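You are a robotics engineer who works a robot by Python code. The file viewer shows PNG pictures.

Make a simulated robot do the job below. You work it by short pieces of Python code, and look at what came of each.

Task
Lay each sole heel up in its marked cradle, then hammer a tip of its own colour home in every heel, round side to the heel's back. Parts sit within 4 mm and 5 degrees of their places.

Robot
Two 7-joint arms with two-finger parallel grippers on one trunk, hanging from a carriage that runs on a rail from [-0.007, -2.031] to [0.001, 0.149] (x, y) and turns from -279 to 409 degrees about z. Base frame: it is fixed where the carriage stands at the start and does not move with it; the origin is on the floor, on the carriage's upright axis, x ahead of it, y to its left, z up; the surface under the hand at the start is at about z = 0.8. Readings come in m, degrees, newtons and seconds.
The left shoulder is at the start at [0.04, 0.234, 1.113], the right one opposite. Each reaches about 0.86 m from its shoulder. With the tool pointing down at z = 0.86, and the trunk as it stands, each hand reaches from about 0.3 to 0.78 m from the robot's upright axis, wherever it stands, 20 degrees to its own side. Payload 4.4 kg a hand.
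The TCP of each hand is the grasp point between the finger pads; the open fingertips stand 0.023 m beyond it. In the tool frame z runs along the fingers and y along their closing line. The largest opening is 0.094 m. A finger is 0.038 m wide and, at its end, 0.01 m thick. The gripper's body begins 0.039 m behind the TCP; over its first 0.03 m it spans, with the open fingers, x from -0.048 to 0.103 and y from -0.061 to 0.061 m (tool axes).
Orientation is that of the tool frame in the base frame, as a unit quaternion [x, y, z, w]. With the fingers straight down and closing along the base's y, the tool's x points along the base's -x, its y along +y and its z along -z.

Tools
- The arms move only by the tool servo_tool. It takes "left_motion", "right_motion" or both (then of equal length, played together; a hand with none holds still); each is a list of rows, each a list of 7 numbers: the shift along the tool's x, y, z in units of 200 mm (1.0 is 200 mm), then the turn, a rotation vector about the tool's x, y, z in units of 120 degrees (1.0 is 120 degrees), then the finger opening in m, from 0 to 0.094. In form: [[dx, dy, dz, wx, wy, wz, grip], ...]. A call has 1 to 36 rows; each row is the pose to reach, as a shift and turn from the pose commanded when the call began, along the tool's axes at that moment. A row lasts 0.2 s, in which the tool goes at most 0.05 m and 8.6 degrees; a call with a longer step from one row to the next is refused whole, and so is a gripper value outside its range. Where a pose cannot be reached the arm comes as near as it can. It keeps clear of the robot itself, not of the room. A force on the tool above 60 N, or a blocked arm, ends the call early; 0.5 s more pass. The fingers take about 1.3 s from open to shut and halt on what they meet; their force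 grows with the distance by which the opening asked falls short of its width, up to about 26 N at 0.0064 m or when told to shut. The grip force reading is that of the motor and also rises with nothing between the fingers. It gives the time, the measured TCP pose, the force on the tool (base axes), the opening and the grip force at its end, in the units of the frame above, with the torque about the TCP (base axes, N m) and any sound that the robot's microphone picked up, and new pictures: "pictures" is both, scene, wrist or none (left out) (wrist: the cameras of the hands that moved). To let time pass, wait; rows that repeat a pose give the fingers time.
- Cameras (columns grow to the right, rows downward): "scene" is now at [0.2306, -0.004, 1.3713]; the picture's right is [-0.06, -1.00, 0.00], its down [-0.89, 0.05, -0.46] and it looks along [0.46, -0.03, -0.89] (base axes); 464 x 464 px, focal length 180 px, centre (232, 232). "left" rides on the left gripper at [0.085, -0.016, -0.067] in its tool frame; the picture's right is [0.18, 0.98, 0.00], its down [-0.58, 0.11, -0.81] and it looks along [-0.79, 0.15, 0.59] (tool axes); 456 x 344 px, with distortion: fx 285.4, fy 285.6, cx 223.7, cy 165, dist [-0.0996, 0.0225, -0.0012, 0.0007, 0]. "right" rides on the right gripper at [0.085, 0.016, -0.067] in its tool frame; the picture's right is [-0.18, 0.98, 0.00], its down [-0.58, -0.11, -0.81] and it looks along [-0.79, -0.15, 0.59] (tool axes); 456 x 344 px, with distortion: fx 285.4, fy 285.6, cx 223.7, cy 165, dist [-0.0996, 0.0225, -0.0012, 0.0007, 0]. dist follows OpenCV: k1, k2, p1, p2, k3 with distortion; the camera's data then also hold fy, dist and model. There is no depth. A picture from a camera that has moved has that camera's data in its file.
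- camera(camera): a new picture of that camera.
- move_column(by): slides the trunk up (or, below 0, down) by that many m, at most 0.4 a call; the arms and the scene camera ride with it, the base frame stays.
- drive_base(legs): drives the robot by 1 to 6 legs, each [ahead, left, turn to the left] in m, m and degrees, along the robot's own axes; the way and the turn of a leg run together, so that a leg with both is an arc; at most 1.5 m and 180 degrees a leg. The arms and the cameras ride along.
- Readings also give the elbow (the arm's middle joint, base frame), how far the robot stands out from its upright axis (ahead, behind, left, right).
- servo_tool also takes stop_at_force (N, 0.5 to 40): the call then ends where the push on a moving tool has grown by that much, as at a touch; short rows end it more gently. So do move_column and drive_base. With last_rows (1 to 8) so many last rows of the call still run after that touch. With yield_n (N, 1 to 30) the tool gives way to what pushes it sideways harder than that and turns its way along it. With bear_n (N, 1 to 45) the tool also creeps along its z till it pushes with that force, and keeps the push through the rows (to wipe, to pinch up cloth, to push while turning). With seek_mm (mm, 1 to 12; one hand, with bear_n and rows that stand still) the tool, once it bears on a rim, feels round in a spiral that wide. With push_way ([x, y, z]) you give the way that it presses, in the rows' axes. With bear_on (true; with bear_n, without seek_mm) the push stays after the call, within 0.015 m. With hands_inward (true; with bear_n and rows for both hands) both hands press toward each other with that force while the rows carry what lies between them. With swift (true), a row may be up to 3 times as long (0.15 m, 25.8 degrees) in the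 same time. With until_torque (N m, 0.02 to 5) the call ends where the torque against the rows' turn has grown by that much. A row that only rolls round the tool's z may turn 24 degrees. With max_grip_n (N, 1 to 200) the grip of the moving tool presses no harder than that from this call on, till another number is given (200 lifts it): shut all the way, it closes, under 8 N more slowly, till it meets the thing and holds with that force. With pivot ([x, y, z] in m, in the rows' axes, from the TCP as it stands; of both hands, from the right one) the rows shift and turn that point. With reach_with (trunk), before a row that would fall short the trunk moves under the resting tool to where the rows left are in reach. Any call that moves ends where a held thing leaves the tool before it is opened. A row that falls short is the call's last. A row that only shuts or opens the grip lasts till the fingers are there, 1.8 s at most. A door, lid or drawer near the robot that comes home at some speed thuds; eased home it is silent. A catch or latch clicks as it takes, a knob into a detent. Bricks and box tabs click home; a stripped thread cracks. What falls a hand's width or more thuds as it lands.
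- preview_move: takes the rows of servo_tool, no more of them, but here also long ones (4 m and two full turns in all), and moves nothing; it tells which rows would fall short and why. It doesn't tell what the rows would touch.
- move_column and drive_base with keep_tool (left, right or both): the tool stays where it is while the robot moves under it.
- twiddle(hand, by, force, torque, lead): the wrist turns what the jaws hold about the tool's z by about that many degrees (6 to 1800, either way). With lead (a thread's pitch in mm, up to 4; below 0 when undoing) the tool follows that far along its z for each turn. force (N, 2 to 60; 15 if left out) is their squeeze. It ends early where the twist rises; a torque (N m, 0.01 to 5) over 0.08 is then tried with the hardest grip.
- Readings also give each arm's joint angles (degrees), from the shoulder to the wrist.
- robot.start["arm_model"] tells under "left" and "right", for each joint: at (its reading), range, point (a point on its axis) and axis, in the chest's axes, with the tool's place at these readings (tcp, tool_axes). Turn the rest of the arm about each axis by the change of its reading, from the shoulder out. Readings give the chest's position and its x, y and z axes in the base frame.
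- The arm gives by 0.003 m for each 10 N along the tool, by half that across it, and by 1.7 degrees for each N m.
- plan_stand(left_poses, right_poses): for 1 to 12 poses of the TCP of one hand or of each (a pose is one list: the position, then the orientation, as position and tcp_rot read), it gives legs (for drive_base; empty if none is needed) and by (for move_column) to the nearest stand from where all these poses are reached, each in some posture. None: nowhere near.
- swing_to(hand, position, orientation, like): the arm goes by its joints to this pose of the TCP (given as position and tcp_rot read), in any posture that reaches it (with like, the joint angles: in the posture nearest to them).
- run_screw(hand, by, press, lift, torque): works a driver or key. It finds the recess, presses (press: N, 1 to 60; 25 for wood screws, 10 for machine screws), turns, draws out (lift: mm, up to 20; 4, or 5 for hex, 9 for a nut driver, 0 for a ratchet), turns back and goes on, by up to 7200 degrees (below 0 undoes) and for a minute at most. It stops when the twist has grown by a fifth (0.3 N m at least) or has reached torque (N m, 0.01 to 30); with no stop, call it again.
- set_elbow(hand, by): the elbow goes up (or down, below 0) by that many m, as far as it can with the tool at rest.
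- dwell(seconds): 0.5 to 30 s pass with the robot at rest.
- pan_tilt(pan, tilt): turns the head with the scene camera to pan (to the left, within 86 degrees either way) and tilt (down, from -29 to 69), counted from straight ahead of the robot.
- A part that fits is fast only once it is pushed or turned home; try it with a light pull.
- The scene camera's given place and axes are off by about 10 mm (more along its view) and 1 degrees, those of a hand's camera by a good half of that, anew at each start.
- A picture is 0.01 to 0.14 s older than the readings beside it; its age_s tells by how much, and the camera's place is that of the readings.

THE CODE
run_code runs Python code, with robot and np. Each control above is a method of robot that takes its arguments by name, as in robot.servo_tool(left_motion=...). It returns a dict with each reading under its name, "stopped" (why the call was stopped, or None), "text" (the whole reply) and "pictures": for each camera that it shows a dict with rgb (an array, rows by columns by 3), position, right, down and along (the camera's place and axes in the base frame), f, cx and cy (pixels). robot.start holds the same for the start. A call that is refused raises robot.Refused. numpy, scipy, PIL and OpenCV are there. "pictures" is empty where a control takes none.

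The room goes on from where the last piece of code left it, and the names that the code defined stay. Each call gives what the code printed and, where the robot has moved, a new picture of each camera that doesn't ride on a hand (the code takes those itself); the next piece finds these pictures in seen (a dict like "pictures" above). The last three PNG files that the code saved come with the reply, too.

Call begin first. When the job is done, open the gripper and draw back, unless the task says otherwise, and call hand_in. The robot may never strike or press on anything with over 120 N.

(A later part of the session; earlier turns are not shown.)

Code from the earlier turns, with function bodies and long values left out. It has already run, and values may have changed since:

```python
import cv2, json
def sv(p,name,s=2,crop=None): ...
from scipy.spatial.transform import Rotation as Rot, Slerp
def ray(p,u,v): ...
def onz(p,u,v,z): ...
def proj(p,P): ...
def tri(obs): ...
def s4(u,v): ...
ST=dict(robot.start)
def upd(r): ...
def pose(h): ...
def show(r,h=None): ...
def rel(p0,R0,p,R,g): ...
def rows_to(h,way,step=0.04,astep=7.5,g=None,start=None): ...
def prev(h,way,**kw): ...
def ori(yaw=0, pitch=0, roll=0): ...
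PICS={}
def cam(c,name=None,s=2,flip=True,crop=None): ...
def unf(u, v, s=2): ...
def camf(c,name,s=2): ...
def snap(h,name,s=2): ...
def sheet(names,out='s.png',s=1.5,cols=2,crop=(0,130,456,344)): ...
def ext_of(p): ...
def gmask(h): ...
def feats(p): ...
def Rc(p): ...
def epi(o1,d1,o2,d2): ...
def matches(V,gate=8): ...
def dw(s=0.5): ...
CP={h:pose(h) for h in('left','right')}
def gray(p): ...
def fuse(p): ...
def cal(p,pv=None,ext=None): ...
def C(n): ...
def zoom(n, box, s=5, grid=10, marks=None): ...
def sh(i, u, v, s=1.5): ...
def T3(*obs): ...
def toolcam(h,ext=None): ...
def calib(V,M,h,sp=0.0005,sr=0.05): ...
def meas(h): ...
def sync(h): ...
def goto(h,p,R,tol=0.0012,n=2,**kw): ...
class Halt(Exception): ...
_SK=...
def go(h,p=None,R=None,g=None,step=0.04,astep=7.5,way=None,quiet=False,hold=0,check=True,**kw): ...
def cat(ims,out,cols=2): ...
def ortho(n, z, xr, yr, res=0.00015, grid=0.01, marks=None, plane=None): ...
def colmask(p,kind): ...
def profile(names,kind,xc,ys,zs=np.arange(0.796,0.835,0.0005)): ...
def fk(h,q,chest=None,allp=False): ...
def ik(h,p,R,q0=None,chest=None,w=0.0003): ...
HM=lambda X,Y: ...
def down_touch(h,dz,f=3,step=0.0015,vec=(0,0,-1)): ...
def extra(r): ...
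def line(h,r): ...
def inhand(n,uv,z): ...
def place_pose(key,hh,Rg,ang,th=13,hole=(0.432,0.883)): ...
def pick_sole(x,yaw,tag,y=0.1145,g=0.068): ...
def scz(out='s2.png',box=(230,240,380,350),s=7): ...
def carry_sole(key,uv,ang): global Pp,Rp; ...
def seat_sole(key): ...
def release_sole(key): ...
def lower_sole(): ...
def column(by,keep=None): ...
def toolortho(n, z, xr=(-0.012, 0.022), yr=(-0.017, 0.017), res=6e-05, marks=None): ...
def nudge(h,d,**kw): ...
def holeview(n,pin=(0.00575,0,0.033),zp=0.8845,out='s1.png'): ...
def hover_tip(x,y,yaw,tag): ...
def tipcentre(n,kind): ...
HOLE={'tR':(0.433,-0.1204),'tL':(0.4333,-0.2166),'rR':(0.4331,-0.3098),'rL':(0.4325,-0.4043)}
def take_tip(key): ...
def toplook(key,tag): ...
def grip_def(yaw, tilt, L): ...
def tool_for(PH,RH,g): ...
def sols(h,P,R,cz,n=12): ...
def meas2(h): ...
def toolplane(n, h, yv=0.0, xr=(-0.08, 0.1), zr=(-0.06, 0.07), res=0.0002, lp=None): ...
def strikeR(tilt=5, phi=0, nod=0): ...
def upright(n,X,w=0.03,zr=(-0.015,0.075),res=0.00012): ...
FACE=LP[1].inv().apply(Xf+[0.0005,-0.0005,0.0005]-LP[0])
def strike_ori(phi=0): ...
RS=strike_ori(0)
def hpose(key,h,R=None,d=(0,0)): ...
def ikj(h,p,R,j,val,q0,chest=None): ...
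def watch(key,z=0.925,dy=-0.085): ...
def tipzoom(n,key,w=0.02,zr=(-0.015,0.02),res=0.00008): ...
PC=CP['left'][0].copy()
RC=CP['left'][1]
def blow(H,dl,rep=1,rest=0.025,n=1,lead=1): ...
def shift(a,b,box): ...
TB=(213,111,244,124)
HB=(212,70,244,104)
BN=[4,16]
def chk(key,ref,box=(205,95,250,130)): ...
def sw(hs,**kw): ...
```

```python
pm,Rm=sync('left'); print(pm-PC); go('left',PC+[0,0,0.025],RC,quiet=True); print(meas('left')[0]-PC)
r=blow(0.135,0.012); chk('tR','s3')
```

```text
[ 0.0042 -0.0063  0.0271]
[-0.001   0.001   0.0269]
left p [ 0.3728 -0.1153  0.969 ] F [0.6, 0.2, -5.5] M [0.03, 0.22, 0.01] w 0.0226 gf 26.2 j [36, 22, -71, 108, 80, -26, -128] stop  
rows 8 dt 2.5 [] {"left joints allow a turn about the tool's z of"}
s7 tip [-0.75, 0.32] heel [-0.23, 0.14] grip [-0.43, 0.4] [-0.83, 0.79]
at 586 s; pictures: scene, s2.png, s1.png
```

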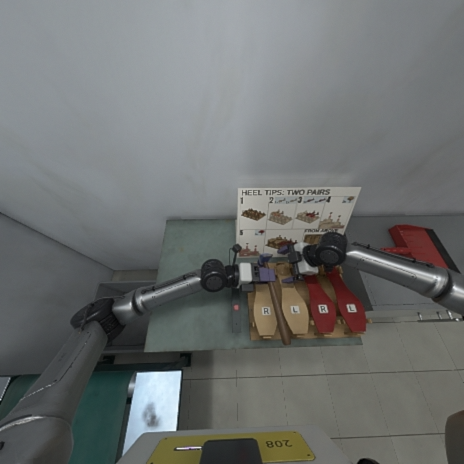

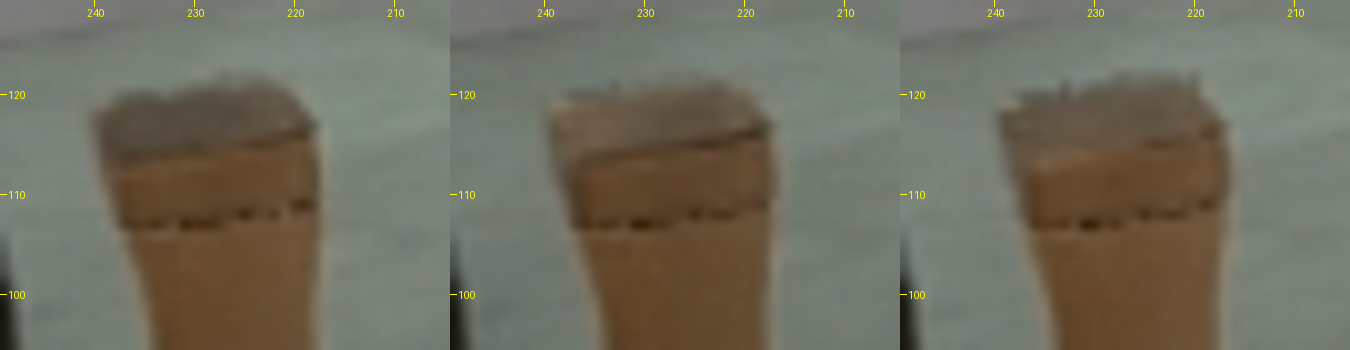

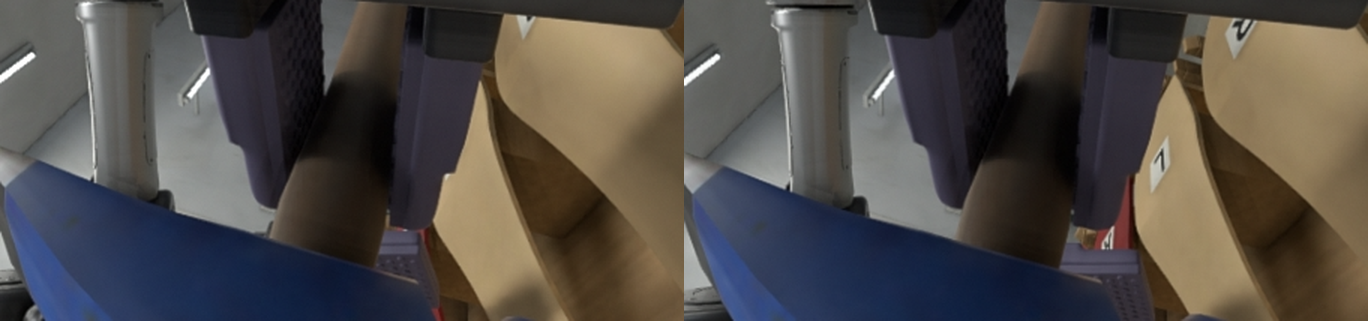

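```python
def retouch(key,d=(0,0)):
    global PC,RC
    goto('left',hpose(key,0.012,d=d),RS,step=0.02,tol=0.0015,n=2)
    r=down_touch('left',0.018,f=3,step=0.001); pm,Rm=meas('left'); f=pm+Rm.apply(FACE)
    print('contact face',f,'off mm',((f[:2]-HOLE[key])*1e3).round(1),'rot',(Rm*RS.inv()).as_rotvec(degrees=True).round(1))
    PC=CP['left'][0].copy(); RC=CP['left'][1]; return f
def vblow(H,dl,rep=0,back=0.10,rest=0.03):
    go('left',PC+[0,0,H],RC,quiet=True,check=False,step=0.03); top=np.array(ST['left_position'])-PC
    p0,R0=CP['left']; f=lambda h:rel(p0,R0,PC+[0,0,h],RC,0.0)
    rows=[f(-dl)]*(1+rep)+[f(back)]
    t0=ST['time']; r=upd(robot.servo_tool(left_motion=rows,swift=True))
    CP['left']=pose('left') if r['stopped'] else (PC+[0,0,back],RC)
    print('top',(top*1e3).round(1),'end',((np.array(r['left_position'])-PC)*1e3).round(1),'dt',round(r['time']-t0,1),'F',r['left_ft_force'],'w',r['left_grip_width'],'chest',r['chest position'][2],r['stopped'],[l for l in r['text'].split('\n') if not l.startswith(_SK)])
    return r
retouch('tR'); r=vblow(0.12,0.014); chk('tR','s3')
```

```text
left p [ 0.3718 -0.1182  0.9394] F [-0.5, -0.1, -4.2] M [-0.01, 0.14, 0.02] w 0.0226 gf 25.8 j [35, 22, -72, 105, 85, -25, -136] stop stopped in row 11 (left hand): the force on the tool changed by as much as was asked; the  
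contact face [ 0.432  -0.1189  0.8913] off mm [-1.   1.5] rot [-0.  -0.1  0.3]
top [ -1.8  -1.4 117.6] end [ -6.4  -5.6 101.6] dt 0.9 F [-0.4, 1.0, -4.3] w 0.0226 chest 1.2579 None []
s8 tip [-2.56, -5.66] heel [-1.03, 0.5] grip [-0.7, 0.22] [0.01, 0.66]
at 594 s; pictures: scene, s2.png, s1.png
```

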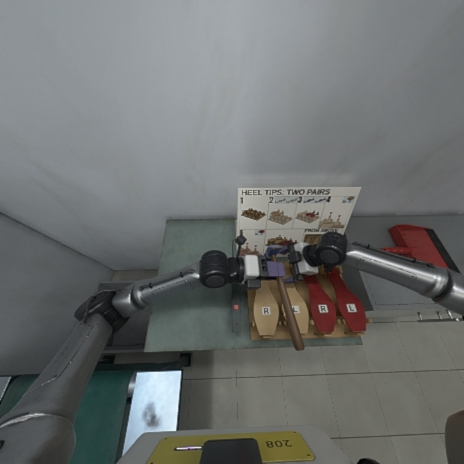

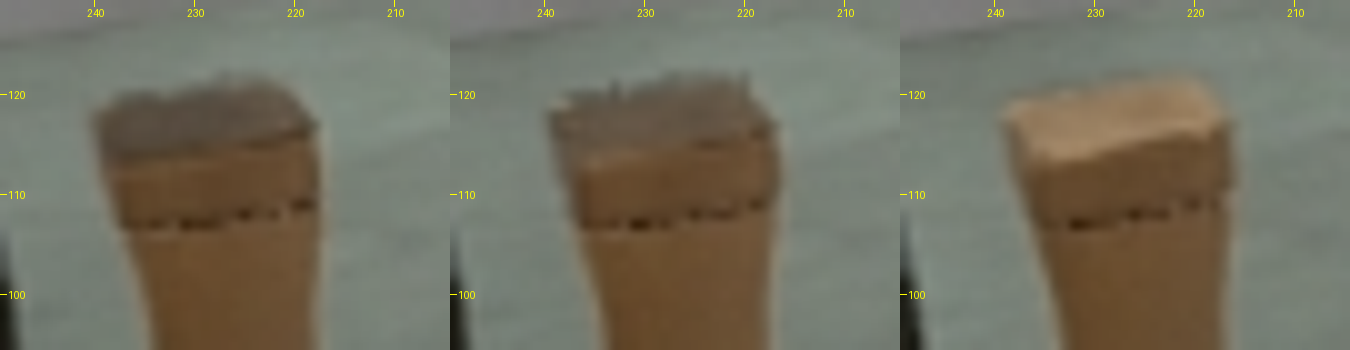

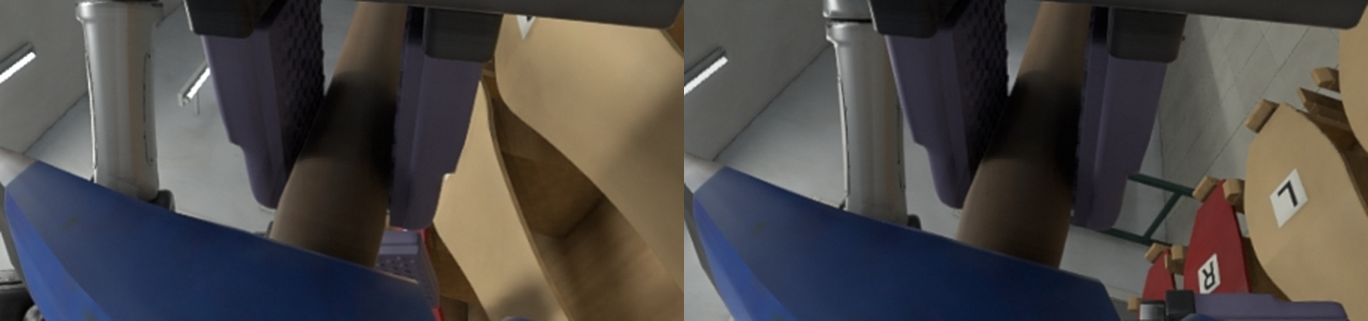

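```python
TB=(213,104,244,124)
def recentre(h=0.10):
    sync('left'); go('left',PC+[0,0,h],RC,quiet=True,check=False)
recentre(); r=vblow(0.12,0.020); chk('tR','s8')
recentre(); r=vblow(0.12,0.025); chk('tR','s8')
```

```text
top [  2.1   1.9 119.7] end [ 2.1  4.7 92.5] dt 1.0 F [-0.1, -0.5, -3.9] w 0.0226 chest 1.257 None []
s9 tip [0.59, -0.11] heel [0.46, -0.14] grip [-0.81, -0.57] [-0.2, -0.14]
top [  3.2   1.6 125.3] end [  5.7   5.4 113.6] dt 1.0 F [0.5, 0.1, -3.2] w 0.0226 chest 1.258 None []
s10 tip [0.4, -0.02] heel [0.19, 0.06] grip [-0.41, 0.11] [0.13, 0.07]
at 601 s; pictures: scene, s2.png, s1.png
```

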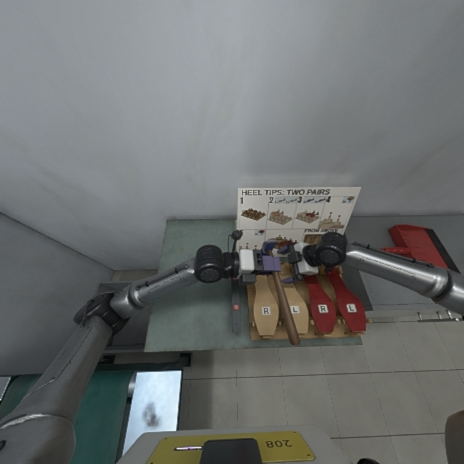

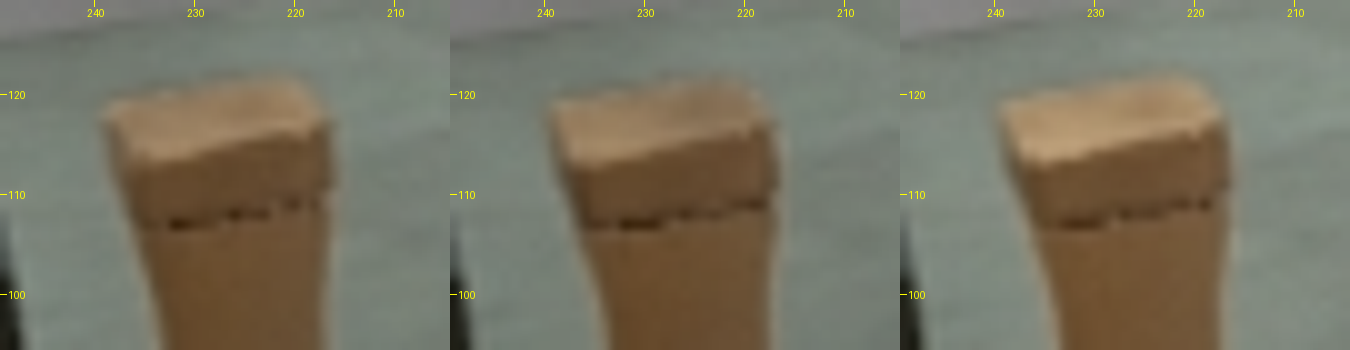

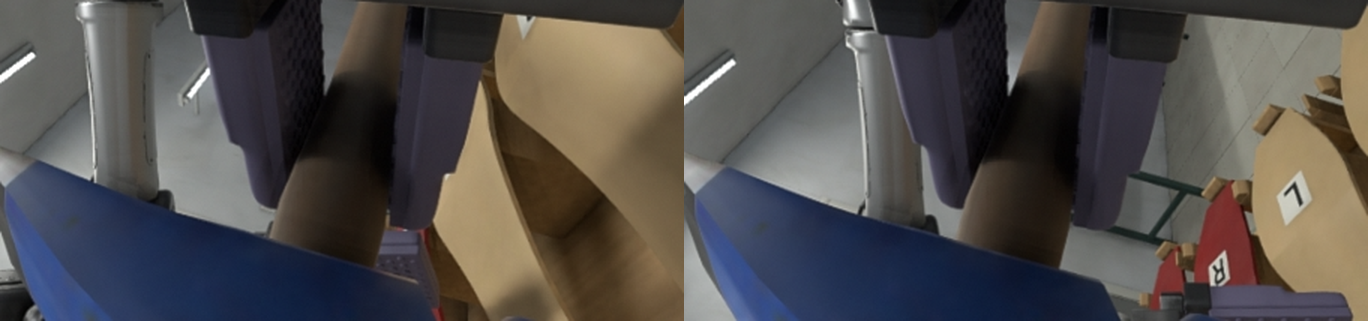

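```python
def facez(p):
    a=p['rgb'].astype(float); m=((a[...,2]>a[...,0]*1.35)&(a[...,2]>40))[:,215:240]
    rows=np.where(m.mean(1)>0.6)[0]
    if len(rows)==0: return None
    o,d=ray(C('s8'),228,rows.min()); return (o+d*((-0.135-o[1])/d[1]))[2]
DAT=[]
for k in range(10):
    recentre(0.135)
    p0,R0=CP['left']; t0=dw()['time']
    r=upd(robot.servo_tool(left_motion=[rel(p0,R0,PC+[0,0,0.02],RC,0.0)],right_motion=[[0,0,0,0,0,0,0.094]],swift=True,pictures='wrist'))
    CP['left']=(PC+[0,0,0.02],RC); pr=r['pictures'].get('right'); t1=r['time']; e=np.array(r['left_position'])-PC
    dw(); p2=robot.camera(camera='right')['pictures']['right']
    z1,z2=facez(pr),facez(p2)
    print('dt',round(t1-t0,2),'age',pr['age_s'],'resid',None if z1 is None or z2 is None else round((z1-z2)*1e3,1),'end',(e*1e3).round(1),((np.array(ST['left_position'])-PC)*1e3).round(1))
```

```text
dt 1.3 age 0.051 resid 1.3 end [-0.8 -6.7 10.3] [-0.5 -6.6 10.3]
dt 1.4 age 0.035 resid 0.0 end [-2.4  4.  20.2] [-2.2  4.  20.3]
dt 1.4 age 0.03 resid 0.0 end [ 0.7 -5.9 18. ] [ 0.5 -6.  18. ]
dt 1.4 age 0.028 resid 0.0 end [-3.1  3.3 17.2] [-2.6  3.3 17.3]
dt 1.4 age 0.033 resid 0.0 end [ 1.2 -3.6 28.6] [ 1.6 -3.6 28.7]
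dt 1.4 age 0.045 resid 0.0 end [-4.6  7.9 12.6] [-4.3  7.9 12.5]
dt 1.4 age 0.023 resid 0.6 end [-0.7 -7.  27. ] [-0.3 -7.  27. ]
dt 0.7 age 0.029 resid 0.7 end [-1.4 -2.2 22.1] [-1.3 -2.1 19.7]
dt 1.5 age 0.03 resid 0.7 end [ 3.5  4.2 16.7] [ 3.7  4.1 16.7]
dt 1.3 age 0.039 resid 0.0 end [-6.3 -8.  24.4] [-5.8 -7.9 24.4]
at 645 s; pictures: scene
```

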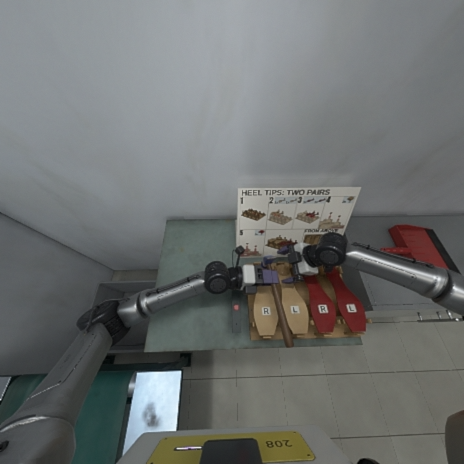

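```python
def hammer_away():
    sync('left'); p=CP['left'][0]; go('left',way=[([p[0],p[1],0.99],RS),([0.36,0.09,0.99],RS)],quiet=True,step=0.03)
def sidelook(key,tag,z=0.908,dy=-0.012,pitch=33):
    x,y=HOLE[key]; R=ori(90,pitch)
    go('right',[0.424,y+dy,0.955],R,quiet=True,step=0.025); goto('right',[0.424,y+dy,z],R,step=0.012,tol=0.002,n=1,stop_at_force=4); dw(); snap('right',tag)
    go('right',[0.424,y+dy,0.955],R,quiet=True,step=0.025)
    return upright(tag,np.array([x,y-0.007,0.884]),0.014,(-0.008,0.012),0.00005)
hammer_away()
ims=[sidelook('tR','z1',z=0.915),sidelook('tL','z2',z=0.915)]; cat(ims,'s1.png'); sheet(['z1','z2'],'s2.png')
```

```text
z1 view dir [0.186  0.9826 0.    ] height 0.04402390897351527 dist 0.11793802274805257
z2 view dir [0.1756 0.9845 0.    ] height 0.04554787532046978 dist 0.11629825110453151
at 660 s; pictures: scene, s1.png, s2.png
```

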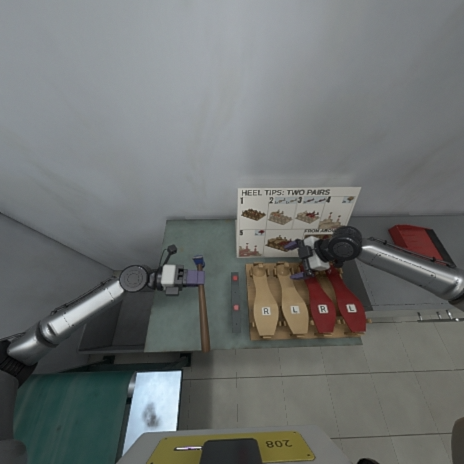

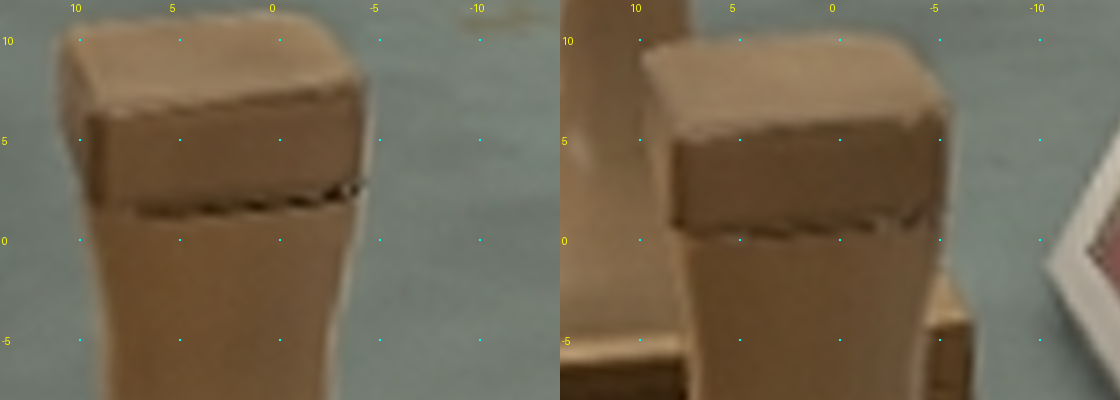

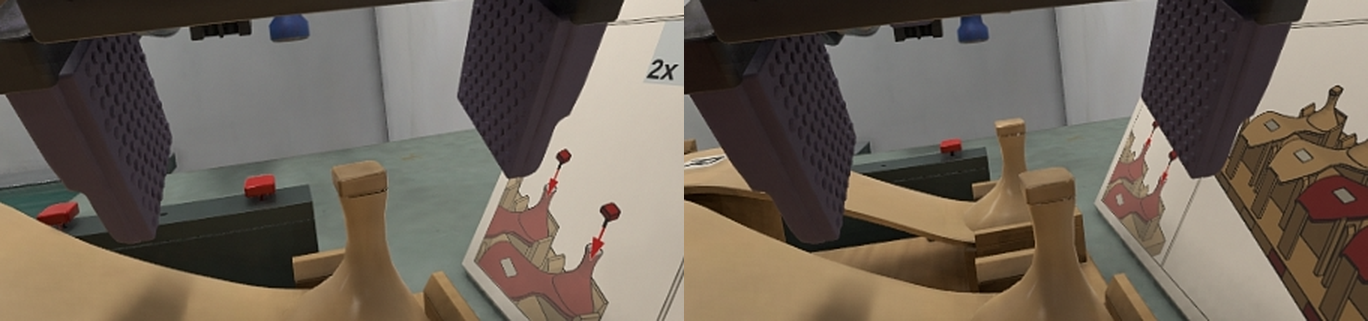

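```python
go('right',[0.41,-0.20,0.97],ori(40,0),quiet=True)
cat([toplook('tL','v4'),toplook('tR','v3')][::-1],'s1.png'); sheet(['v1','v3'],'s2.png')
```

```text
at 669 s; pictures: scene, s1.png, s2.png
```

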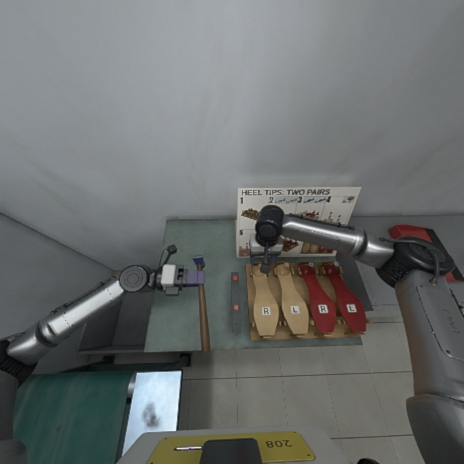

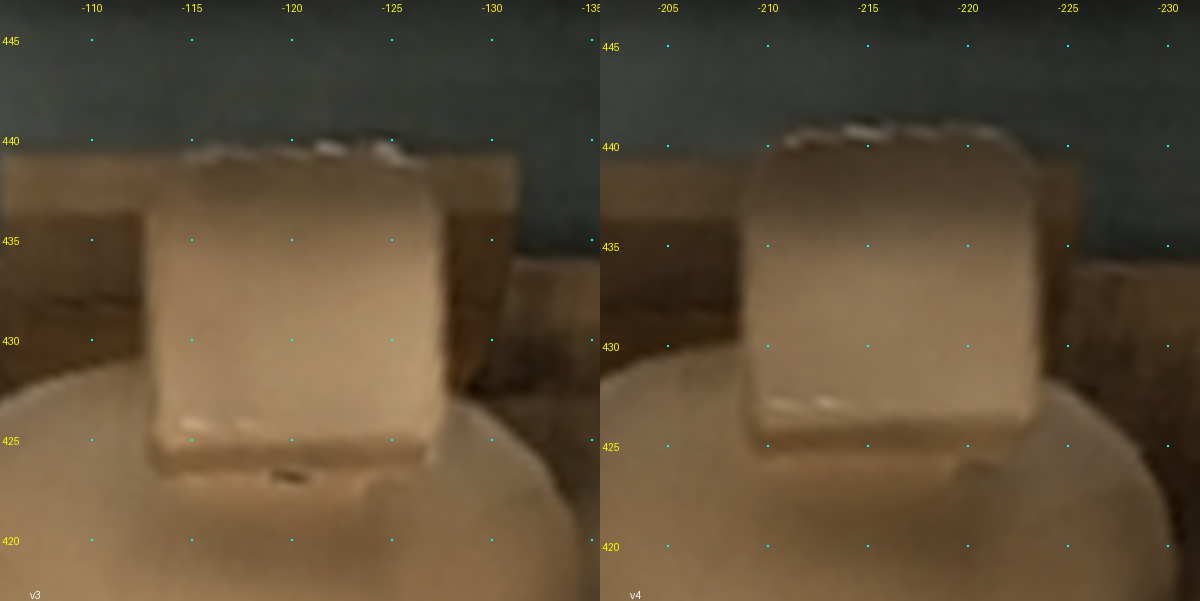

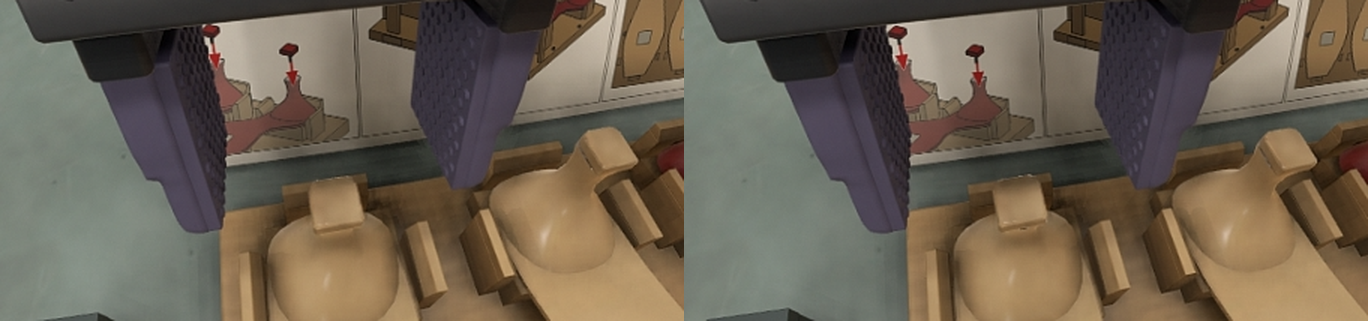

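```python
def over_tip(key,tag,z=0.9095):
    x,y=HOLE[key]; P=np.array([x+0.0055,y,z]); R=ori(0,0)
    go('right',P+[0,0,0.03],R,g=0.03,quiet=True); goto('right',P+[0,0,0.012],R,tol=0.001,step=0.01)
    goto('right',P,R,tol=0.0007,step=0.005,stop_at_force=4); dw(); snap('right',tag); print(fuse(PICS[tag])['tp2'])
    cat([toolortho(tag,0.019),zoom(tag,(165,50,305,170),5)],'s1.png')
over_tip('tR','y1')
```

```text
[ 0.438  -0.1213  0.9105]
at 676 s; pictures: scene, s1.png
```

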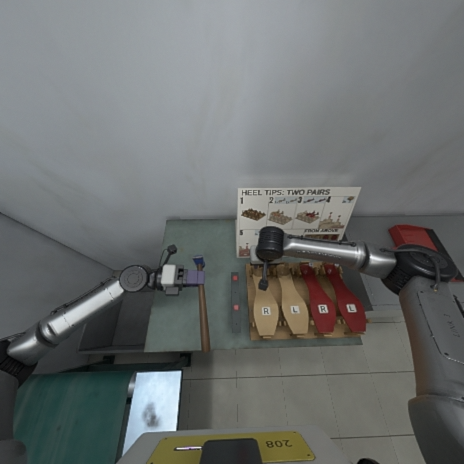

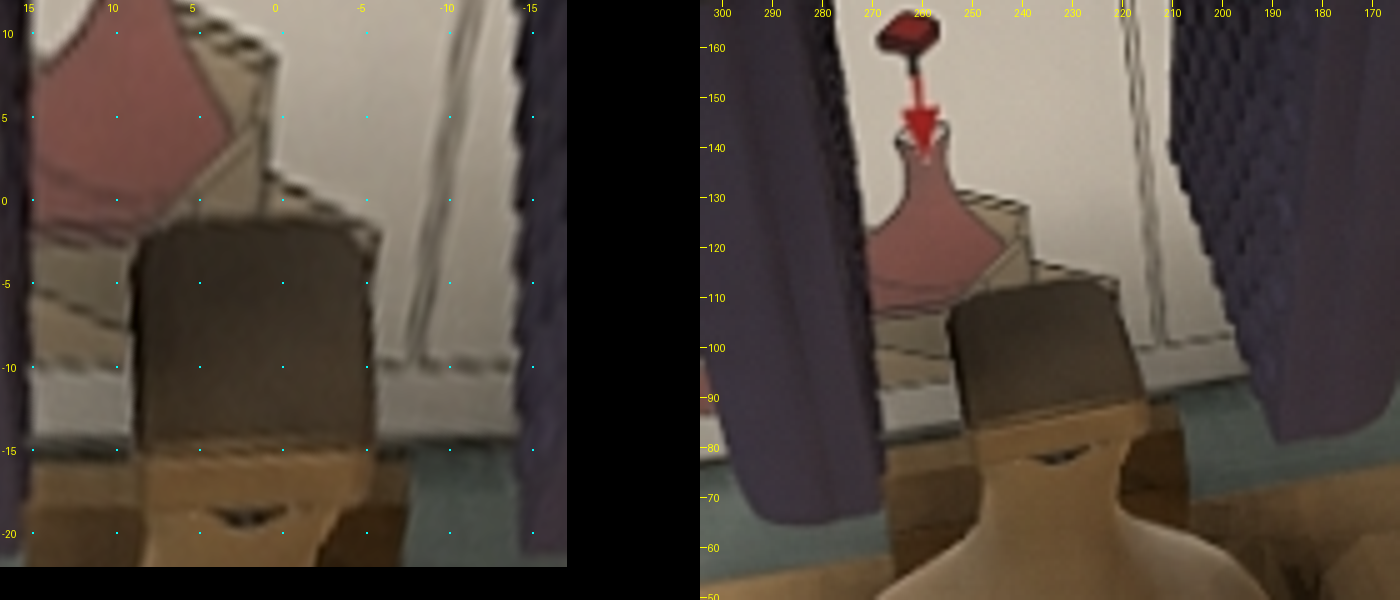

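```python
nudge('right',(-0.8,1.2,-1.5)); dw(); snap('right','y2'); print(fuse(PICS['y2'])['tp2'])
go('right',None,None,g=0.0,max_grip_n=8); r=dw(1.0); line('right',r); snap('right','y3')
nudge('right',(0,0,3.5),step=0.001,stop_at_force=4); r=dw(1.5); line('right',r); snap('right','y4')
cat([zoom(n,(195,40,275,130),5) for n in('y2','y3','y4')],'s1.png',3)
```

```text
[ 0.437  -0.1193  0.9082]
right p [ 0.4359 -0.1208  0.9092] F [0.1, 0.2, -1.1] M [0.02, 0.03, -0.01] w 0.0146 gf 6.3 j [65, 36, -90, 110, 66, -83, 77] stop  
right p [ 0.4358 -0.1207  0.9092] F [0.4, -0.7, 1.0] M [-0.02, -0.01, 0.01] w 0.0145 gf 6.4 j [65, 36, -90, 110, 66, -83, 77] stop  
right p [ 0.4361 -0.1195  0.9116] F [0.4, 0.2, -0.4] M [-0.02, 0.01, -0.02] w 0.0145 gf 6.1 j [65, 36, -90, 111, 66, -83, 77] stop
at 683 s; pictures: scene, s1.png
```

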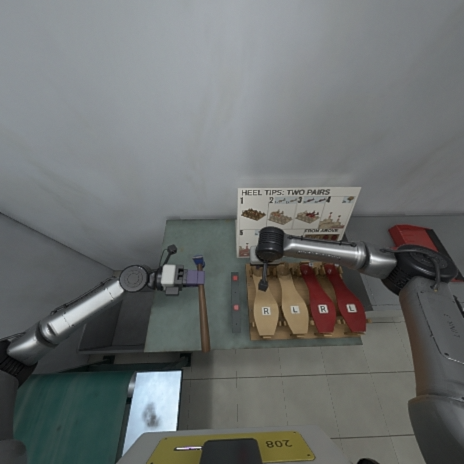

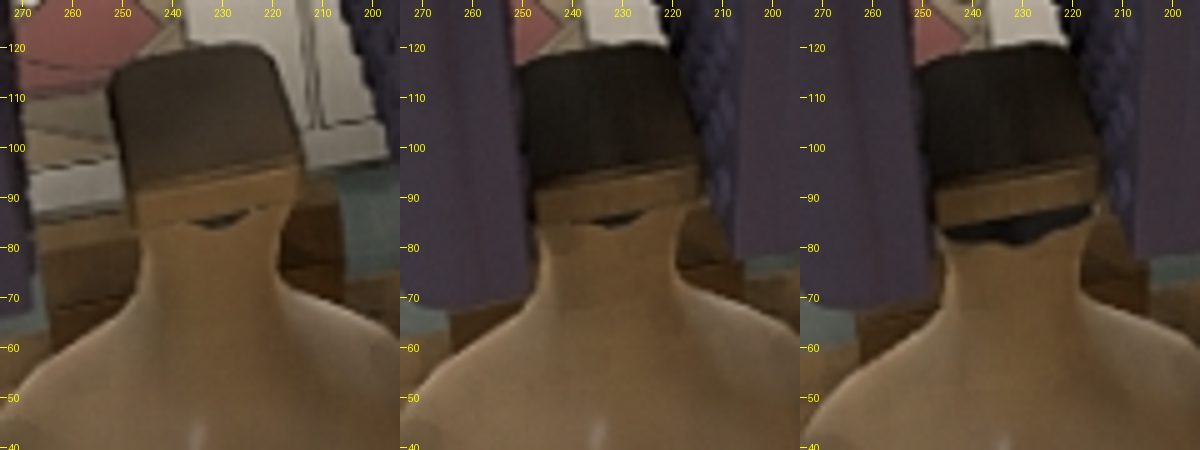

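```python
r=down_touch('right',0.006,f=2,step=0.0006); go('right',None,None,g=0.03,quiet=True); dw(); snap('right','y5')
nudge('right',(0,0,50),step=0.015); go('right',[0.41,-0.21,0.975],ori(90,30),g=0.094,quiet=True)
watch('tR')
go('left',hpose('tR',0.08),RS,step=0.03,quiet=True)
retouch('tR')
def nodR(a): return Rot.from_euler('y',-a,degrees=True)*RC
def tblow(H,dl,th,back=0.10,off=0.0,nod=3,rep=0):
    sync('left'); top=PC+[0,0,H+off]
    go('left',top,nodR(nod),quiet=True,check=False,step=0.03)
    for i in range(2):
        pm,Rm=sync('left')
        if np.linalg.norm(pm-top)<0.0015: break
        go('left',top,nodR(nod),quiet=True,check=False)
    p0,R0=CP['left']; f=lambda h,a:rel(p0,R0,PC+[0,0,h+off],nodR(a),0.0)
    rows=[f(-dl,0)]+[f(-dl,-0.5)]*rep+[f(back,-nod)]
    t0=ST['time']; r=upd(robot.servo_tool(left_motion=rows,swift=True,**({'until_torque':th} if th else {})))
    CP['left']=pose('left')
    print('H',H,'dl',dl,'th',th,'end',((np.array(r['left_position'])-PC)*1e3).round(1),'dt',round(r['time']-t0,1),'F',r['left_ft_force'],'M',r['left_moment'],'w',r['left_grip_width'],[l for l in r['text'].split('\n') if not l.startswith(_SK)])
    return r
r=tblow(0.10,0.02,0.5,off=0.05,back=0.08)
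r=tblow(0.10,0.02,0.15,off=0.05,back=0.08)
cat([zoom(n,(195,40,275,130),5) for n in('y2','y5')],'s1.png',3)
```

```text
right p [ 0.4377 -0.1202  0.9085] F [0.0, -0.2, 0.5] M [-0.01, 0.01, -0.01] w 0.0145 gf 6.3 j [65, 35, -90, 110, 66, -83, 77] stop stopped in row 8 (right hand): the force on the tool changed by as much as was asked; the  
left p [ 0.3754 -0.1231  0.939 ] F [1.1, 0.0, -4.3] M [0.06, 0.07, 0.0] w 0.0226 gf 25.2 j [35, 21, -72, 104, 87, -24, -138] stop stopped in row 11 (left hand): the force on the tool changed by as much as was asked; the  
contact face [ 0.4355 -0.1233  0.8906] off mm [ 2.5 -2.9] rot [-0.3 -0.1  0.1]
H 0.1 dl 0.02 th 0.5 end [  4.1  -5.5 130.2] dt 1.6 F [0.5, 0.3, -5.4] M [0.03, 0.18, 0.02] w 0.0226 []
H 0.1 dl 0.02 th 0.15 end [  5.3   6.2 125.8] dt 1.1 F [-0.3, 0.4, -3.9] M [0.04, 0.21, 0.02] w 0.0226 []
at 711 s; pictures: scene, s1.png
```

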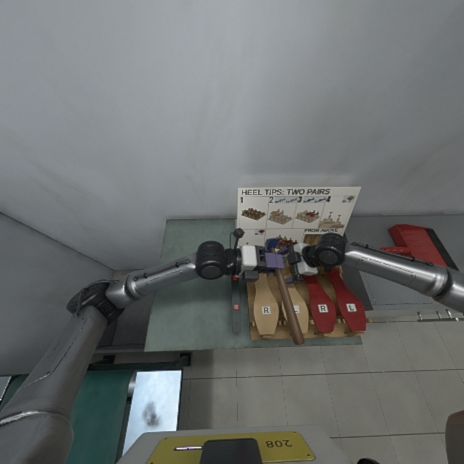

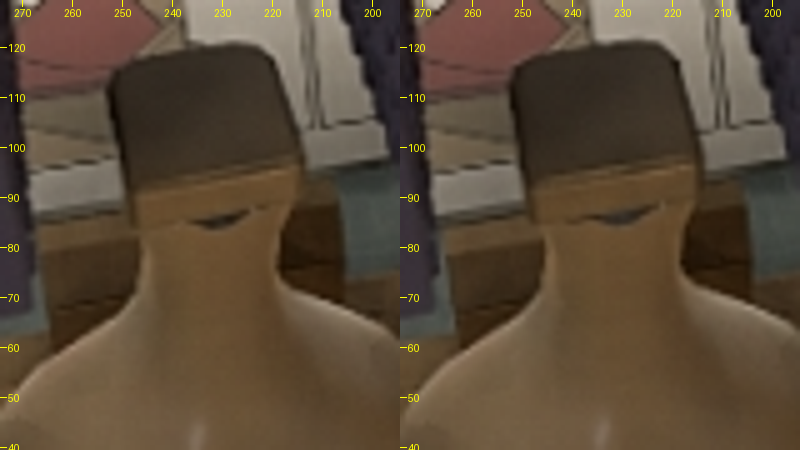

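```python
PC=hpose('tR',0.0017,d=(-0.001,0)); RC=RS
dw(); BN[0]+=1; BN[1]+=1; snap('right','s%d'%BN[0]); snap('left','n%d'%BN[1]); REF='s%d'%BN[0]
r=tblow(0.11,0.015,0.3); chk('tR',REF)
```

```text
H 0.11 dl 0.015 th 0.3 end [ -0.7  -3.5 102.5] dt 1.1 F [-0.1, 0.5, -4.2] M [0.04, 0.2, 0.01] w 0.0226 []
s12 tip [-0.54, 0.47] heel [-0.35, 0.02] grip [-1.46, -4.41] [0.03, -2.26]
at 715 s; pictures: scene, s2.png, s1.png
```

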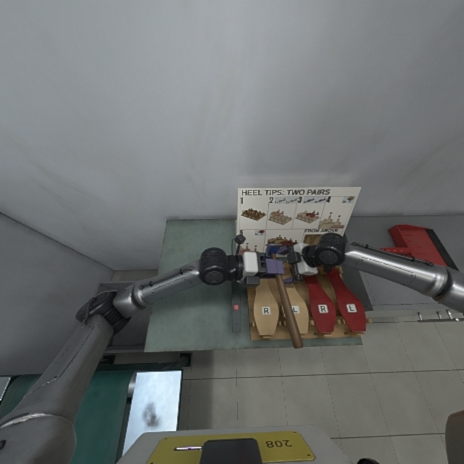

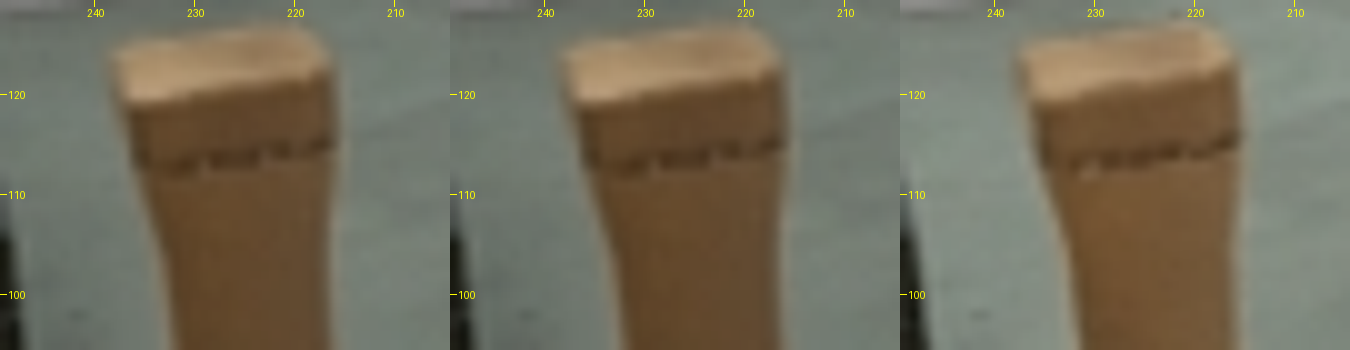

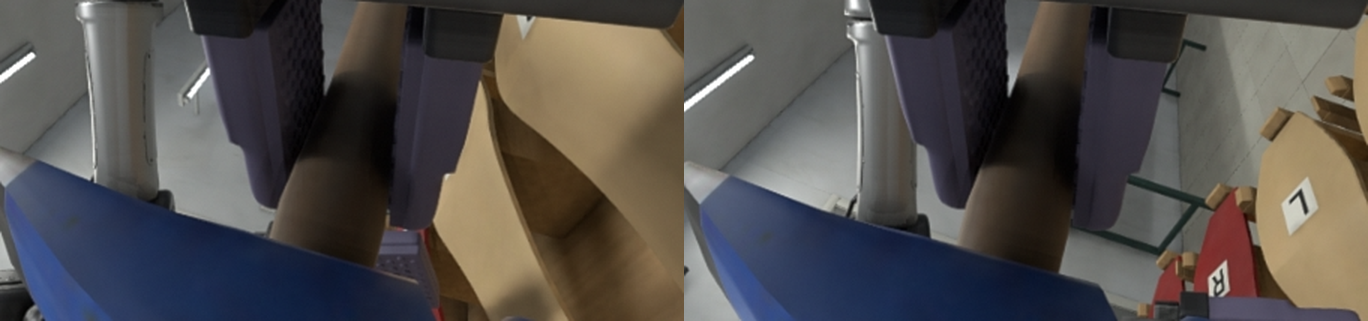

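```python
TB=(211,108,242,129); HB=(210,75,242,108)
def tblow(H,dl,th,back=0.08,off=0.0,nod=3,rep=0,trail=2):
    sync('left'); top=PC+[0,0,H+off]
    go('left',top,nodR(nod),quiet=True,check=False,step=0.03)
    for i in range(2):
        pm,Rm=sync('left')
        if np.linalg.norm(pm-top)<0.0015: break
        go('left',top,nodR(nod),quiet=True,check=False)
    p0,R0=CP['left']; f=lambda h,a:rel(p0,R0,PC+[0,0,h+off],nodR(a),0.0)
    rows=[f(-dl,0)]+[f(-dl,-0.5)]*rep+[f(back,-1.5-0.7*i) for i in range(1+trail)]
    t0=ST['time']; r=upd(robot.servo_tool(left_motion=rows,swift=True,**({'until_torque':th} if th else {})))
    CP['left']=pose('left')
    print('H',H,'dl',dl,'th',th,'end',((np.array(r['left_position'])-PC)*1e3).round(1),'dt',round(r['time']-t0,1),'F',r['left_ft_force'],'M',r['left_moment'],'w',r['left_grip_width'],[l for l in r['text'].split('\n') if not l.startswith(_SK)])
    return r
r=tblow(0.11,0.015,0.5); chk('tR',REF,(203,100,248,135))
```

```text
H 0.11 dl 0.015 th 0.5 end [-1.6 -2.4 80.8] dt 1.3 F [0.1, -0.1, -4.7] M [0.02, 0.19, 0.03] w 0.0226 []
s13 tip [-0.44, 0.57] heel [-0.32, 0.18] grip [-0.24, 0.05] [0.12, 0.13]
at 719 s; pictures: scene, s2.png, s1.png
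```

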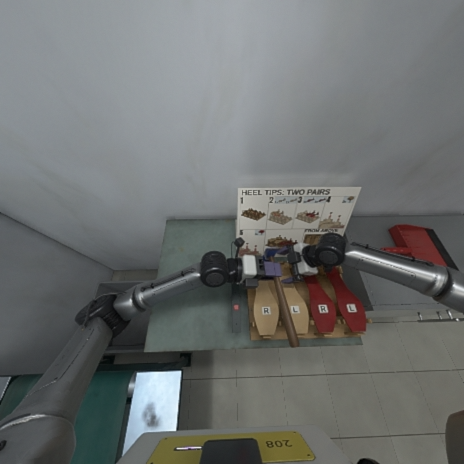

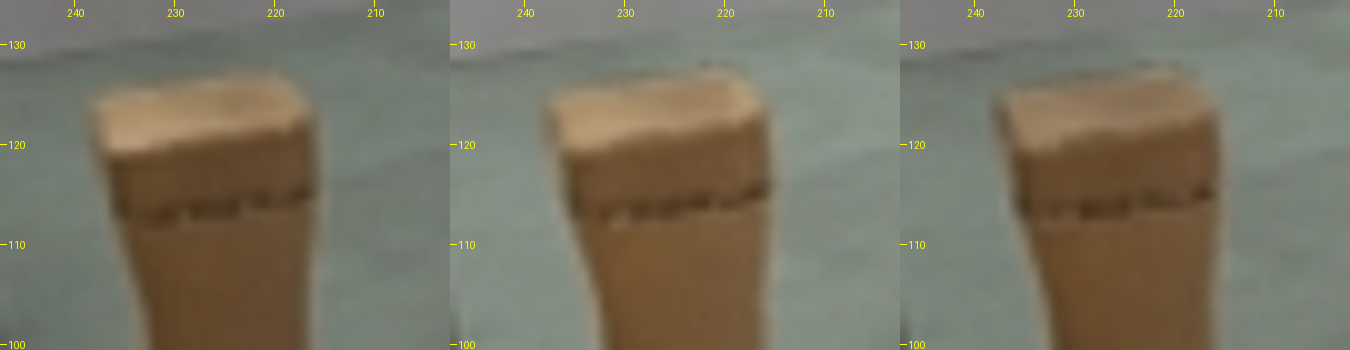

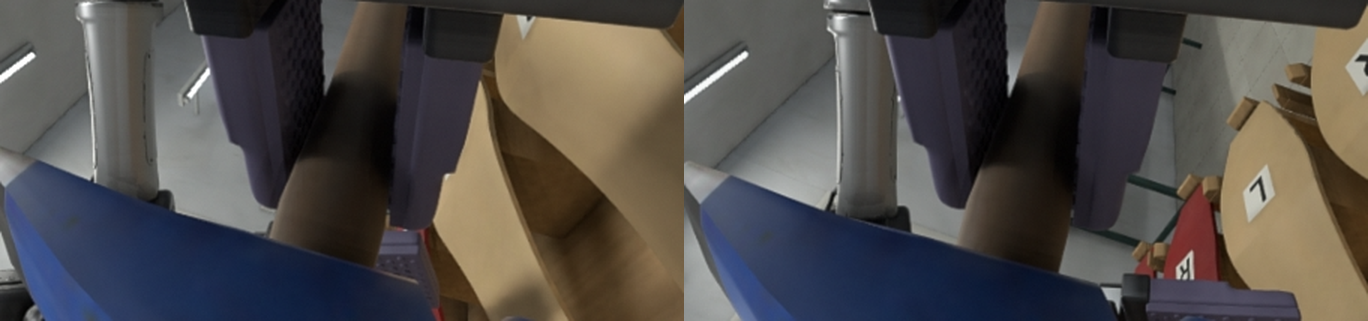

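```python
goto('left',PC+[0,0,0.13],RC); print((meas('left')[0]-PC)*1e3)
for k in range(7):
    p0,R0=CP['left']; r=upd(robot.servo_tool(left_motion=[rel(p0,R0,PC+[0,0,0.04],RC,0.0)],swift=True)); CP['left']=(PC+[0,0,0.04],RC)
    b,Rb=meas('left'); jb=ST['left_joint angles']
    go('left',PC+[0,0,0.13],RC,step=0.015,quiet=True,check=False); t,Rt=meas('left')
    print('bot',((b-PC)*1e3).round(1),(Rb*RC.inv()).as_rotvec(degrees=True).round(1),'top',((t-PC)*1e3).round(1),(Rt*RC.inv()).as_rotvec(degrees=True).round(1),jb,ST['chest position'])
    if b[2]-PC[2]<0.02: break
```

```text
[ -0.5122  -1.1044 130.6638]
bot [ 0.6  1.5 40.5] [-0.1 -0.2 -0.2] top [ -0.8   2.6 130.7] [-0.1 -0.1 -0.1] [36.1, 21.5, -68.6, 109.6, 78.3, -28.9, -126.0] [-0.0008, -0.0008, 1.2589]
bot [ 6.3  2.5 44.4] [-0.2 -0.2 -0.1] top [  0.1   1.3 130.3] [-0.1 -0.3 -0.2] [36.2, 21.3, -67.9, 109.2, 79.2, -29.5, -126.7] [-0.001, 0.0012, 1.2586]
bot [ 0.8 -2.1 38.5] [-0.1 -0.2 -0.1] top [  1.4   0.5 130.7] [-0.1 -0.1 -0.2] [36.0, 20.9, -69.0, 108.9, 78.3, -28.5, -126.3] [-0.001, 0.0012, 1.2585]
bot [ 2.8 -1.9 42.1] [-0.2 -0.2 -0.2] top [ -1.4  -2.1 129.9] [-0.2 -0.2 -0.2] [36.6, 21.0, -69.2, 108.9, 78.4, -28.4, -125.9] [0.0003, 0.0005, 1.2611]
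bot [ 1.7  2.4 37.8] [-0.1 -0.2 -0.1] top [  0.8   2.  131.1] [-0.  -0.2 -0.1] [36.9, 21.8, -69.9, 108.9, 79.6, -27.5, -127.0] [-0.001, -0.001, 1.2579]
bot [-3.   1.8 40.7] [-0.1 -0.2 -0.2] top [  0.8   1.4 129.7] [-0.2 -0.2 -0.2] [36.2, 21.8, -69.5, 110.1, 77.5, -28.1, -125.1] [-0.001, -0.0011, 1.2582]
bot [-1. -1. 39.] [-0.1 -0.2 -0.2] top [  0.1   0.6 129.9] [-0.2 -0.1 -0.1] [36.7, 21.5, -70.1, 109.3, 78.2, -27.6, -125.7] [-0.0001, -0.0001, 1.2585]
at 745 s; pictures: scene
```

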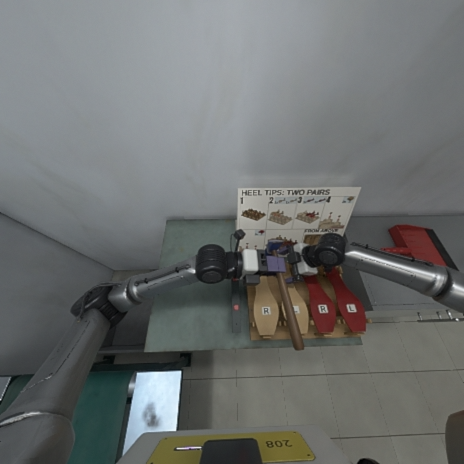

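```python
def fine_sync(h,p,R,n=3):
    # small steps have little scatter; average readings over tiny moves to fix the commanded pose
    go(h,np.array(p)+[0,0,0.002],R,quiet=True,check=False,step=0.03,hold=1); E=[];A=[]
    for k in range(n):
        q=np.array(p)+[0,0,0.002*(k%2)]; go(h,q,R,quiet=True,check=False,hold=1); pm,Rm=meas(h); E.append(pm-q); A.append((Rm*R.inv()).as_rotvec())
    e=np.mean(E,0); a=np.mean(A,0); CP[h]=(CP[h][0]+e,Rot.from_rotvec(a)*CP[h][1]); print('sync',(e*1e3).round(1),np.degrees(a).round(2))
def hit(dl,S=0.147,th=None,back=None,nod=2,rep=0,trail=2):
    H=S-dl; back=H if back is None else back
    go('left',PC+[0,0,H],nodR(nod),quiet=True,check=False,step=0.03,hold=2)
    p0,R0=CP['left']; f=lambda h,a:rel(p0,R0,PC+[0,0,h],nodR(a),0.0)
    rows=[f(-dl,0)]+[f(-dl,-0.5)]*rep+[f(back,-1-0.7*i) for i in range(1+trail)]
    t0=ST['time']; r=upd(robot.servo_tool(left_motion=rows,swift=True,**({'until_torque':th} if th else {})))
    CP['left']=pose('left') if r['stopped'] else (PC+[0,0,back],nodR(-1-0.7*trail))
    print('dl',dl,'S',S,'th',th,'end',((np.array(r['left_position'])-PC)*1e3).round(1),'dt',round(r['time']-t0,1),'F',r['left_ft_force'],'M',r['left_moment'],'w',r['left_grip_width'],[l for l in r['text'].split('\n') if not l.startswith(_SK)])
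    return r
fine_sync('left',PC+[0,0,0.02],RC)
r=hit(0.022,th=0.5); chk('tR',REF,(203,100,248,135))
```

```text
sync [-0.2  0.3  0.7] [-0.1  -0.13 -0.16]
dl 0.022 S 0.147 th 0.5 end [ -0.2   0.6 120.5] dt 1.6 F [-0.6, -0.2, -3.8] M [0.05, 0.19, 0.02] w 0.0226 []
s14 tip [-0.38, 0.22] heel [-0.3, 0.22] grip [-1.89, -1.06] [-0.3, 0.26]
at 753 s; pictures: scene, s2.png, s1.png
```

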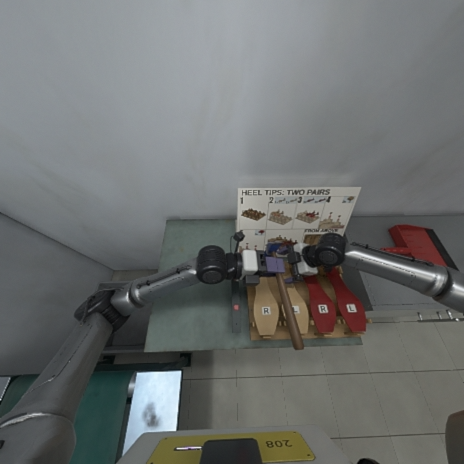

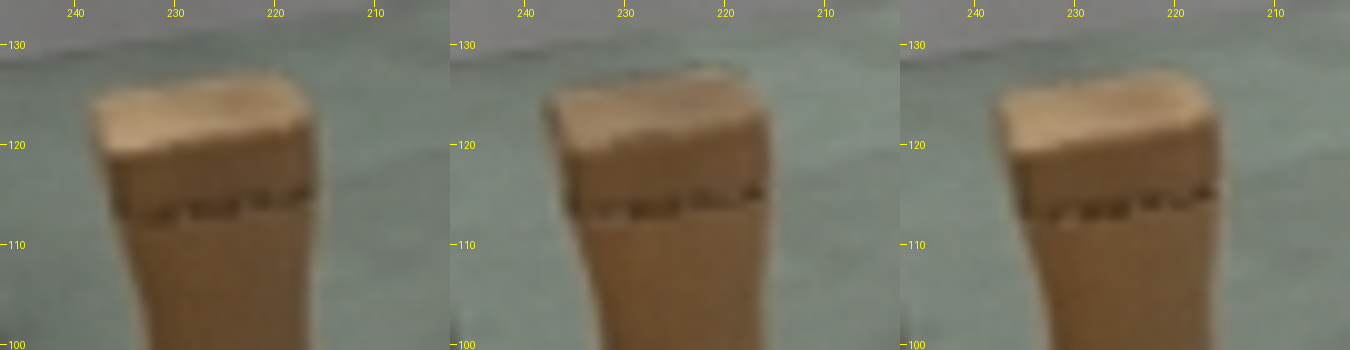

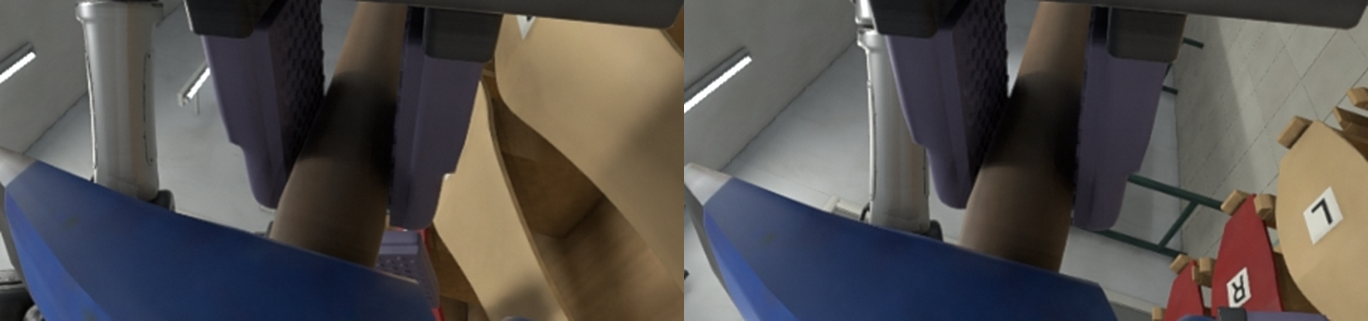

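```python
go('left',PC+[0,0,0.02],nodR(1),quiet=True,check=False,step=0.03); go('left',PC+[0,0,0.004],nodR(1),quiet=True,check=False,step=0.004,hold=1)
p0,R0=CP['left']; rows=[rel(p0,R0,PC+[0,0,0.004-0.001*(i+1)],nodR(1-0.15*(i+1)),0.0) for i in range(8)]; rows+=[rows[-1]]*2
r=upd(robot.servo_tool(left_motion=rows,until_torque=0.3)); line('left',r); print(r['stopped']); print((np.array(r['left_position'])-PC)*1e3)
r2=dw(1); line('left',r2)
CP['left']=meas('left') if r['stopped'] else (PC+[0,0,-0.004],nodR(-0.2))
go('left',PC+[0,0,0.02],RC,quiet=True,check=False,step=0.01); chk('tR',REF,(203,100,248,135))
```

```text
left p [ 0.3726 -0.1204  0.9382] F [-1.1, -1.4, 2.7] M [-0.02, -0.18, -0.05] w 0.0225 gf 25.8 j [34, 21, -70, 104, 85, -26, -138] stop  
None
[ 0.1348 -0.9207 -0.8914]
left p [ 0.3729 -0.1204  0.9382] F [-0.5, -0.4, 2.4] M [-0.03, -0.16, -0.06] w 0.0225 gf 25.1 j [34, 21, -70, 104, 85, -26, -138] stop  
s15 tip [0.05, 6.39] heel [-0.24, 0.01] grip [-1.62, -3.31] [1.1, -2.94]
at 761 s; pictures: scene, s2.png, s1.png
```

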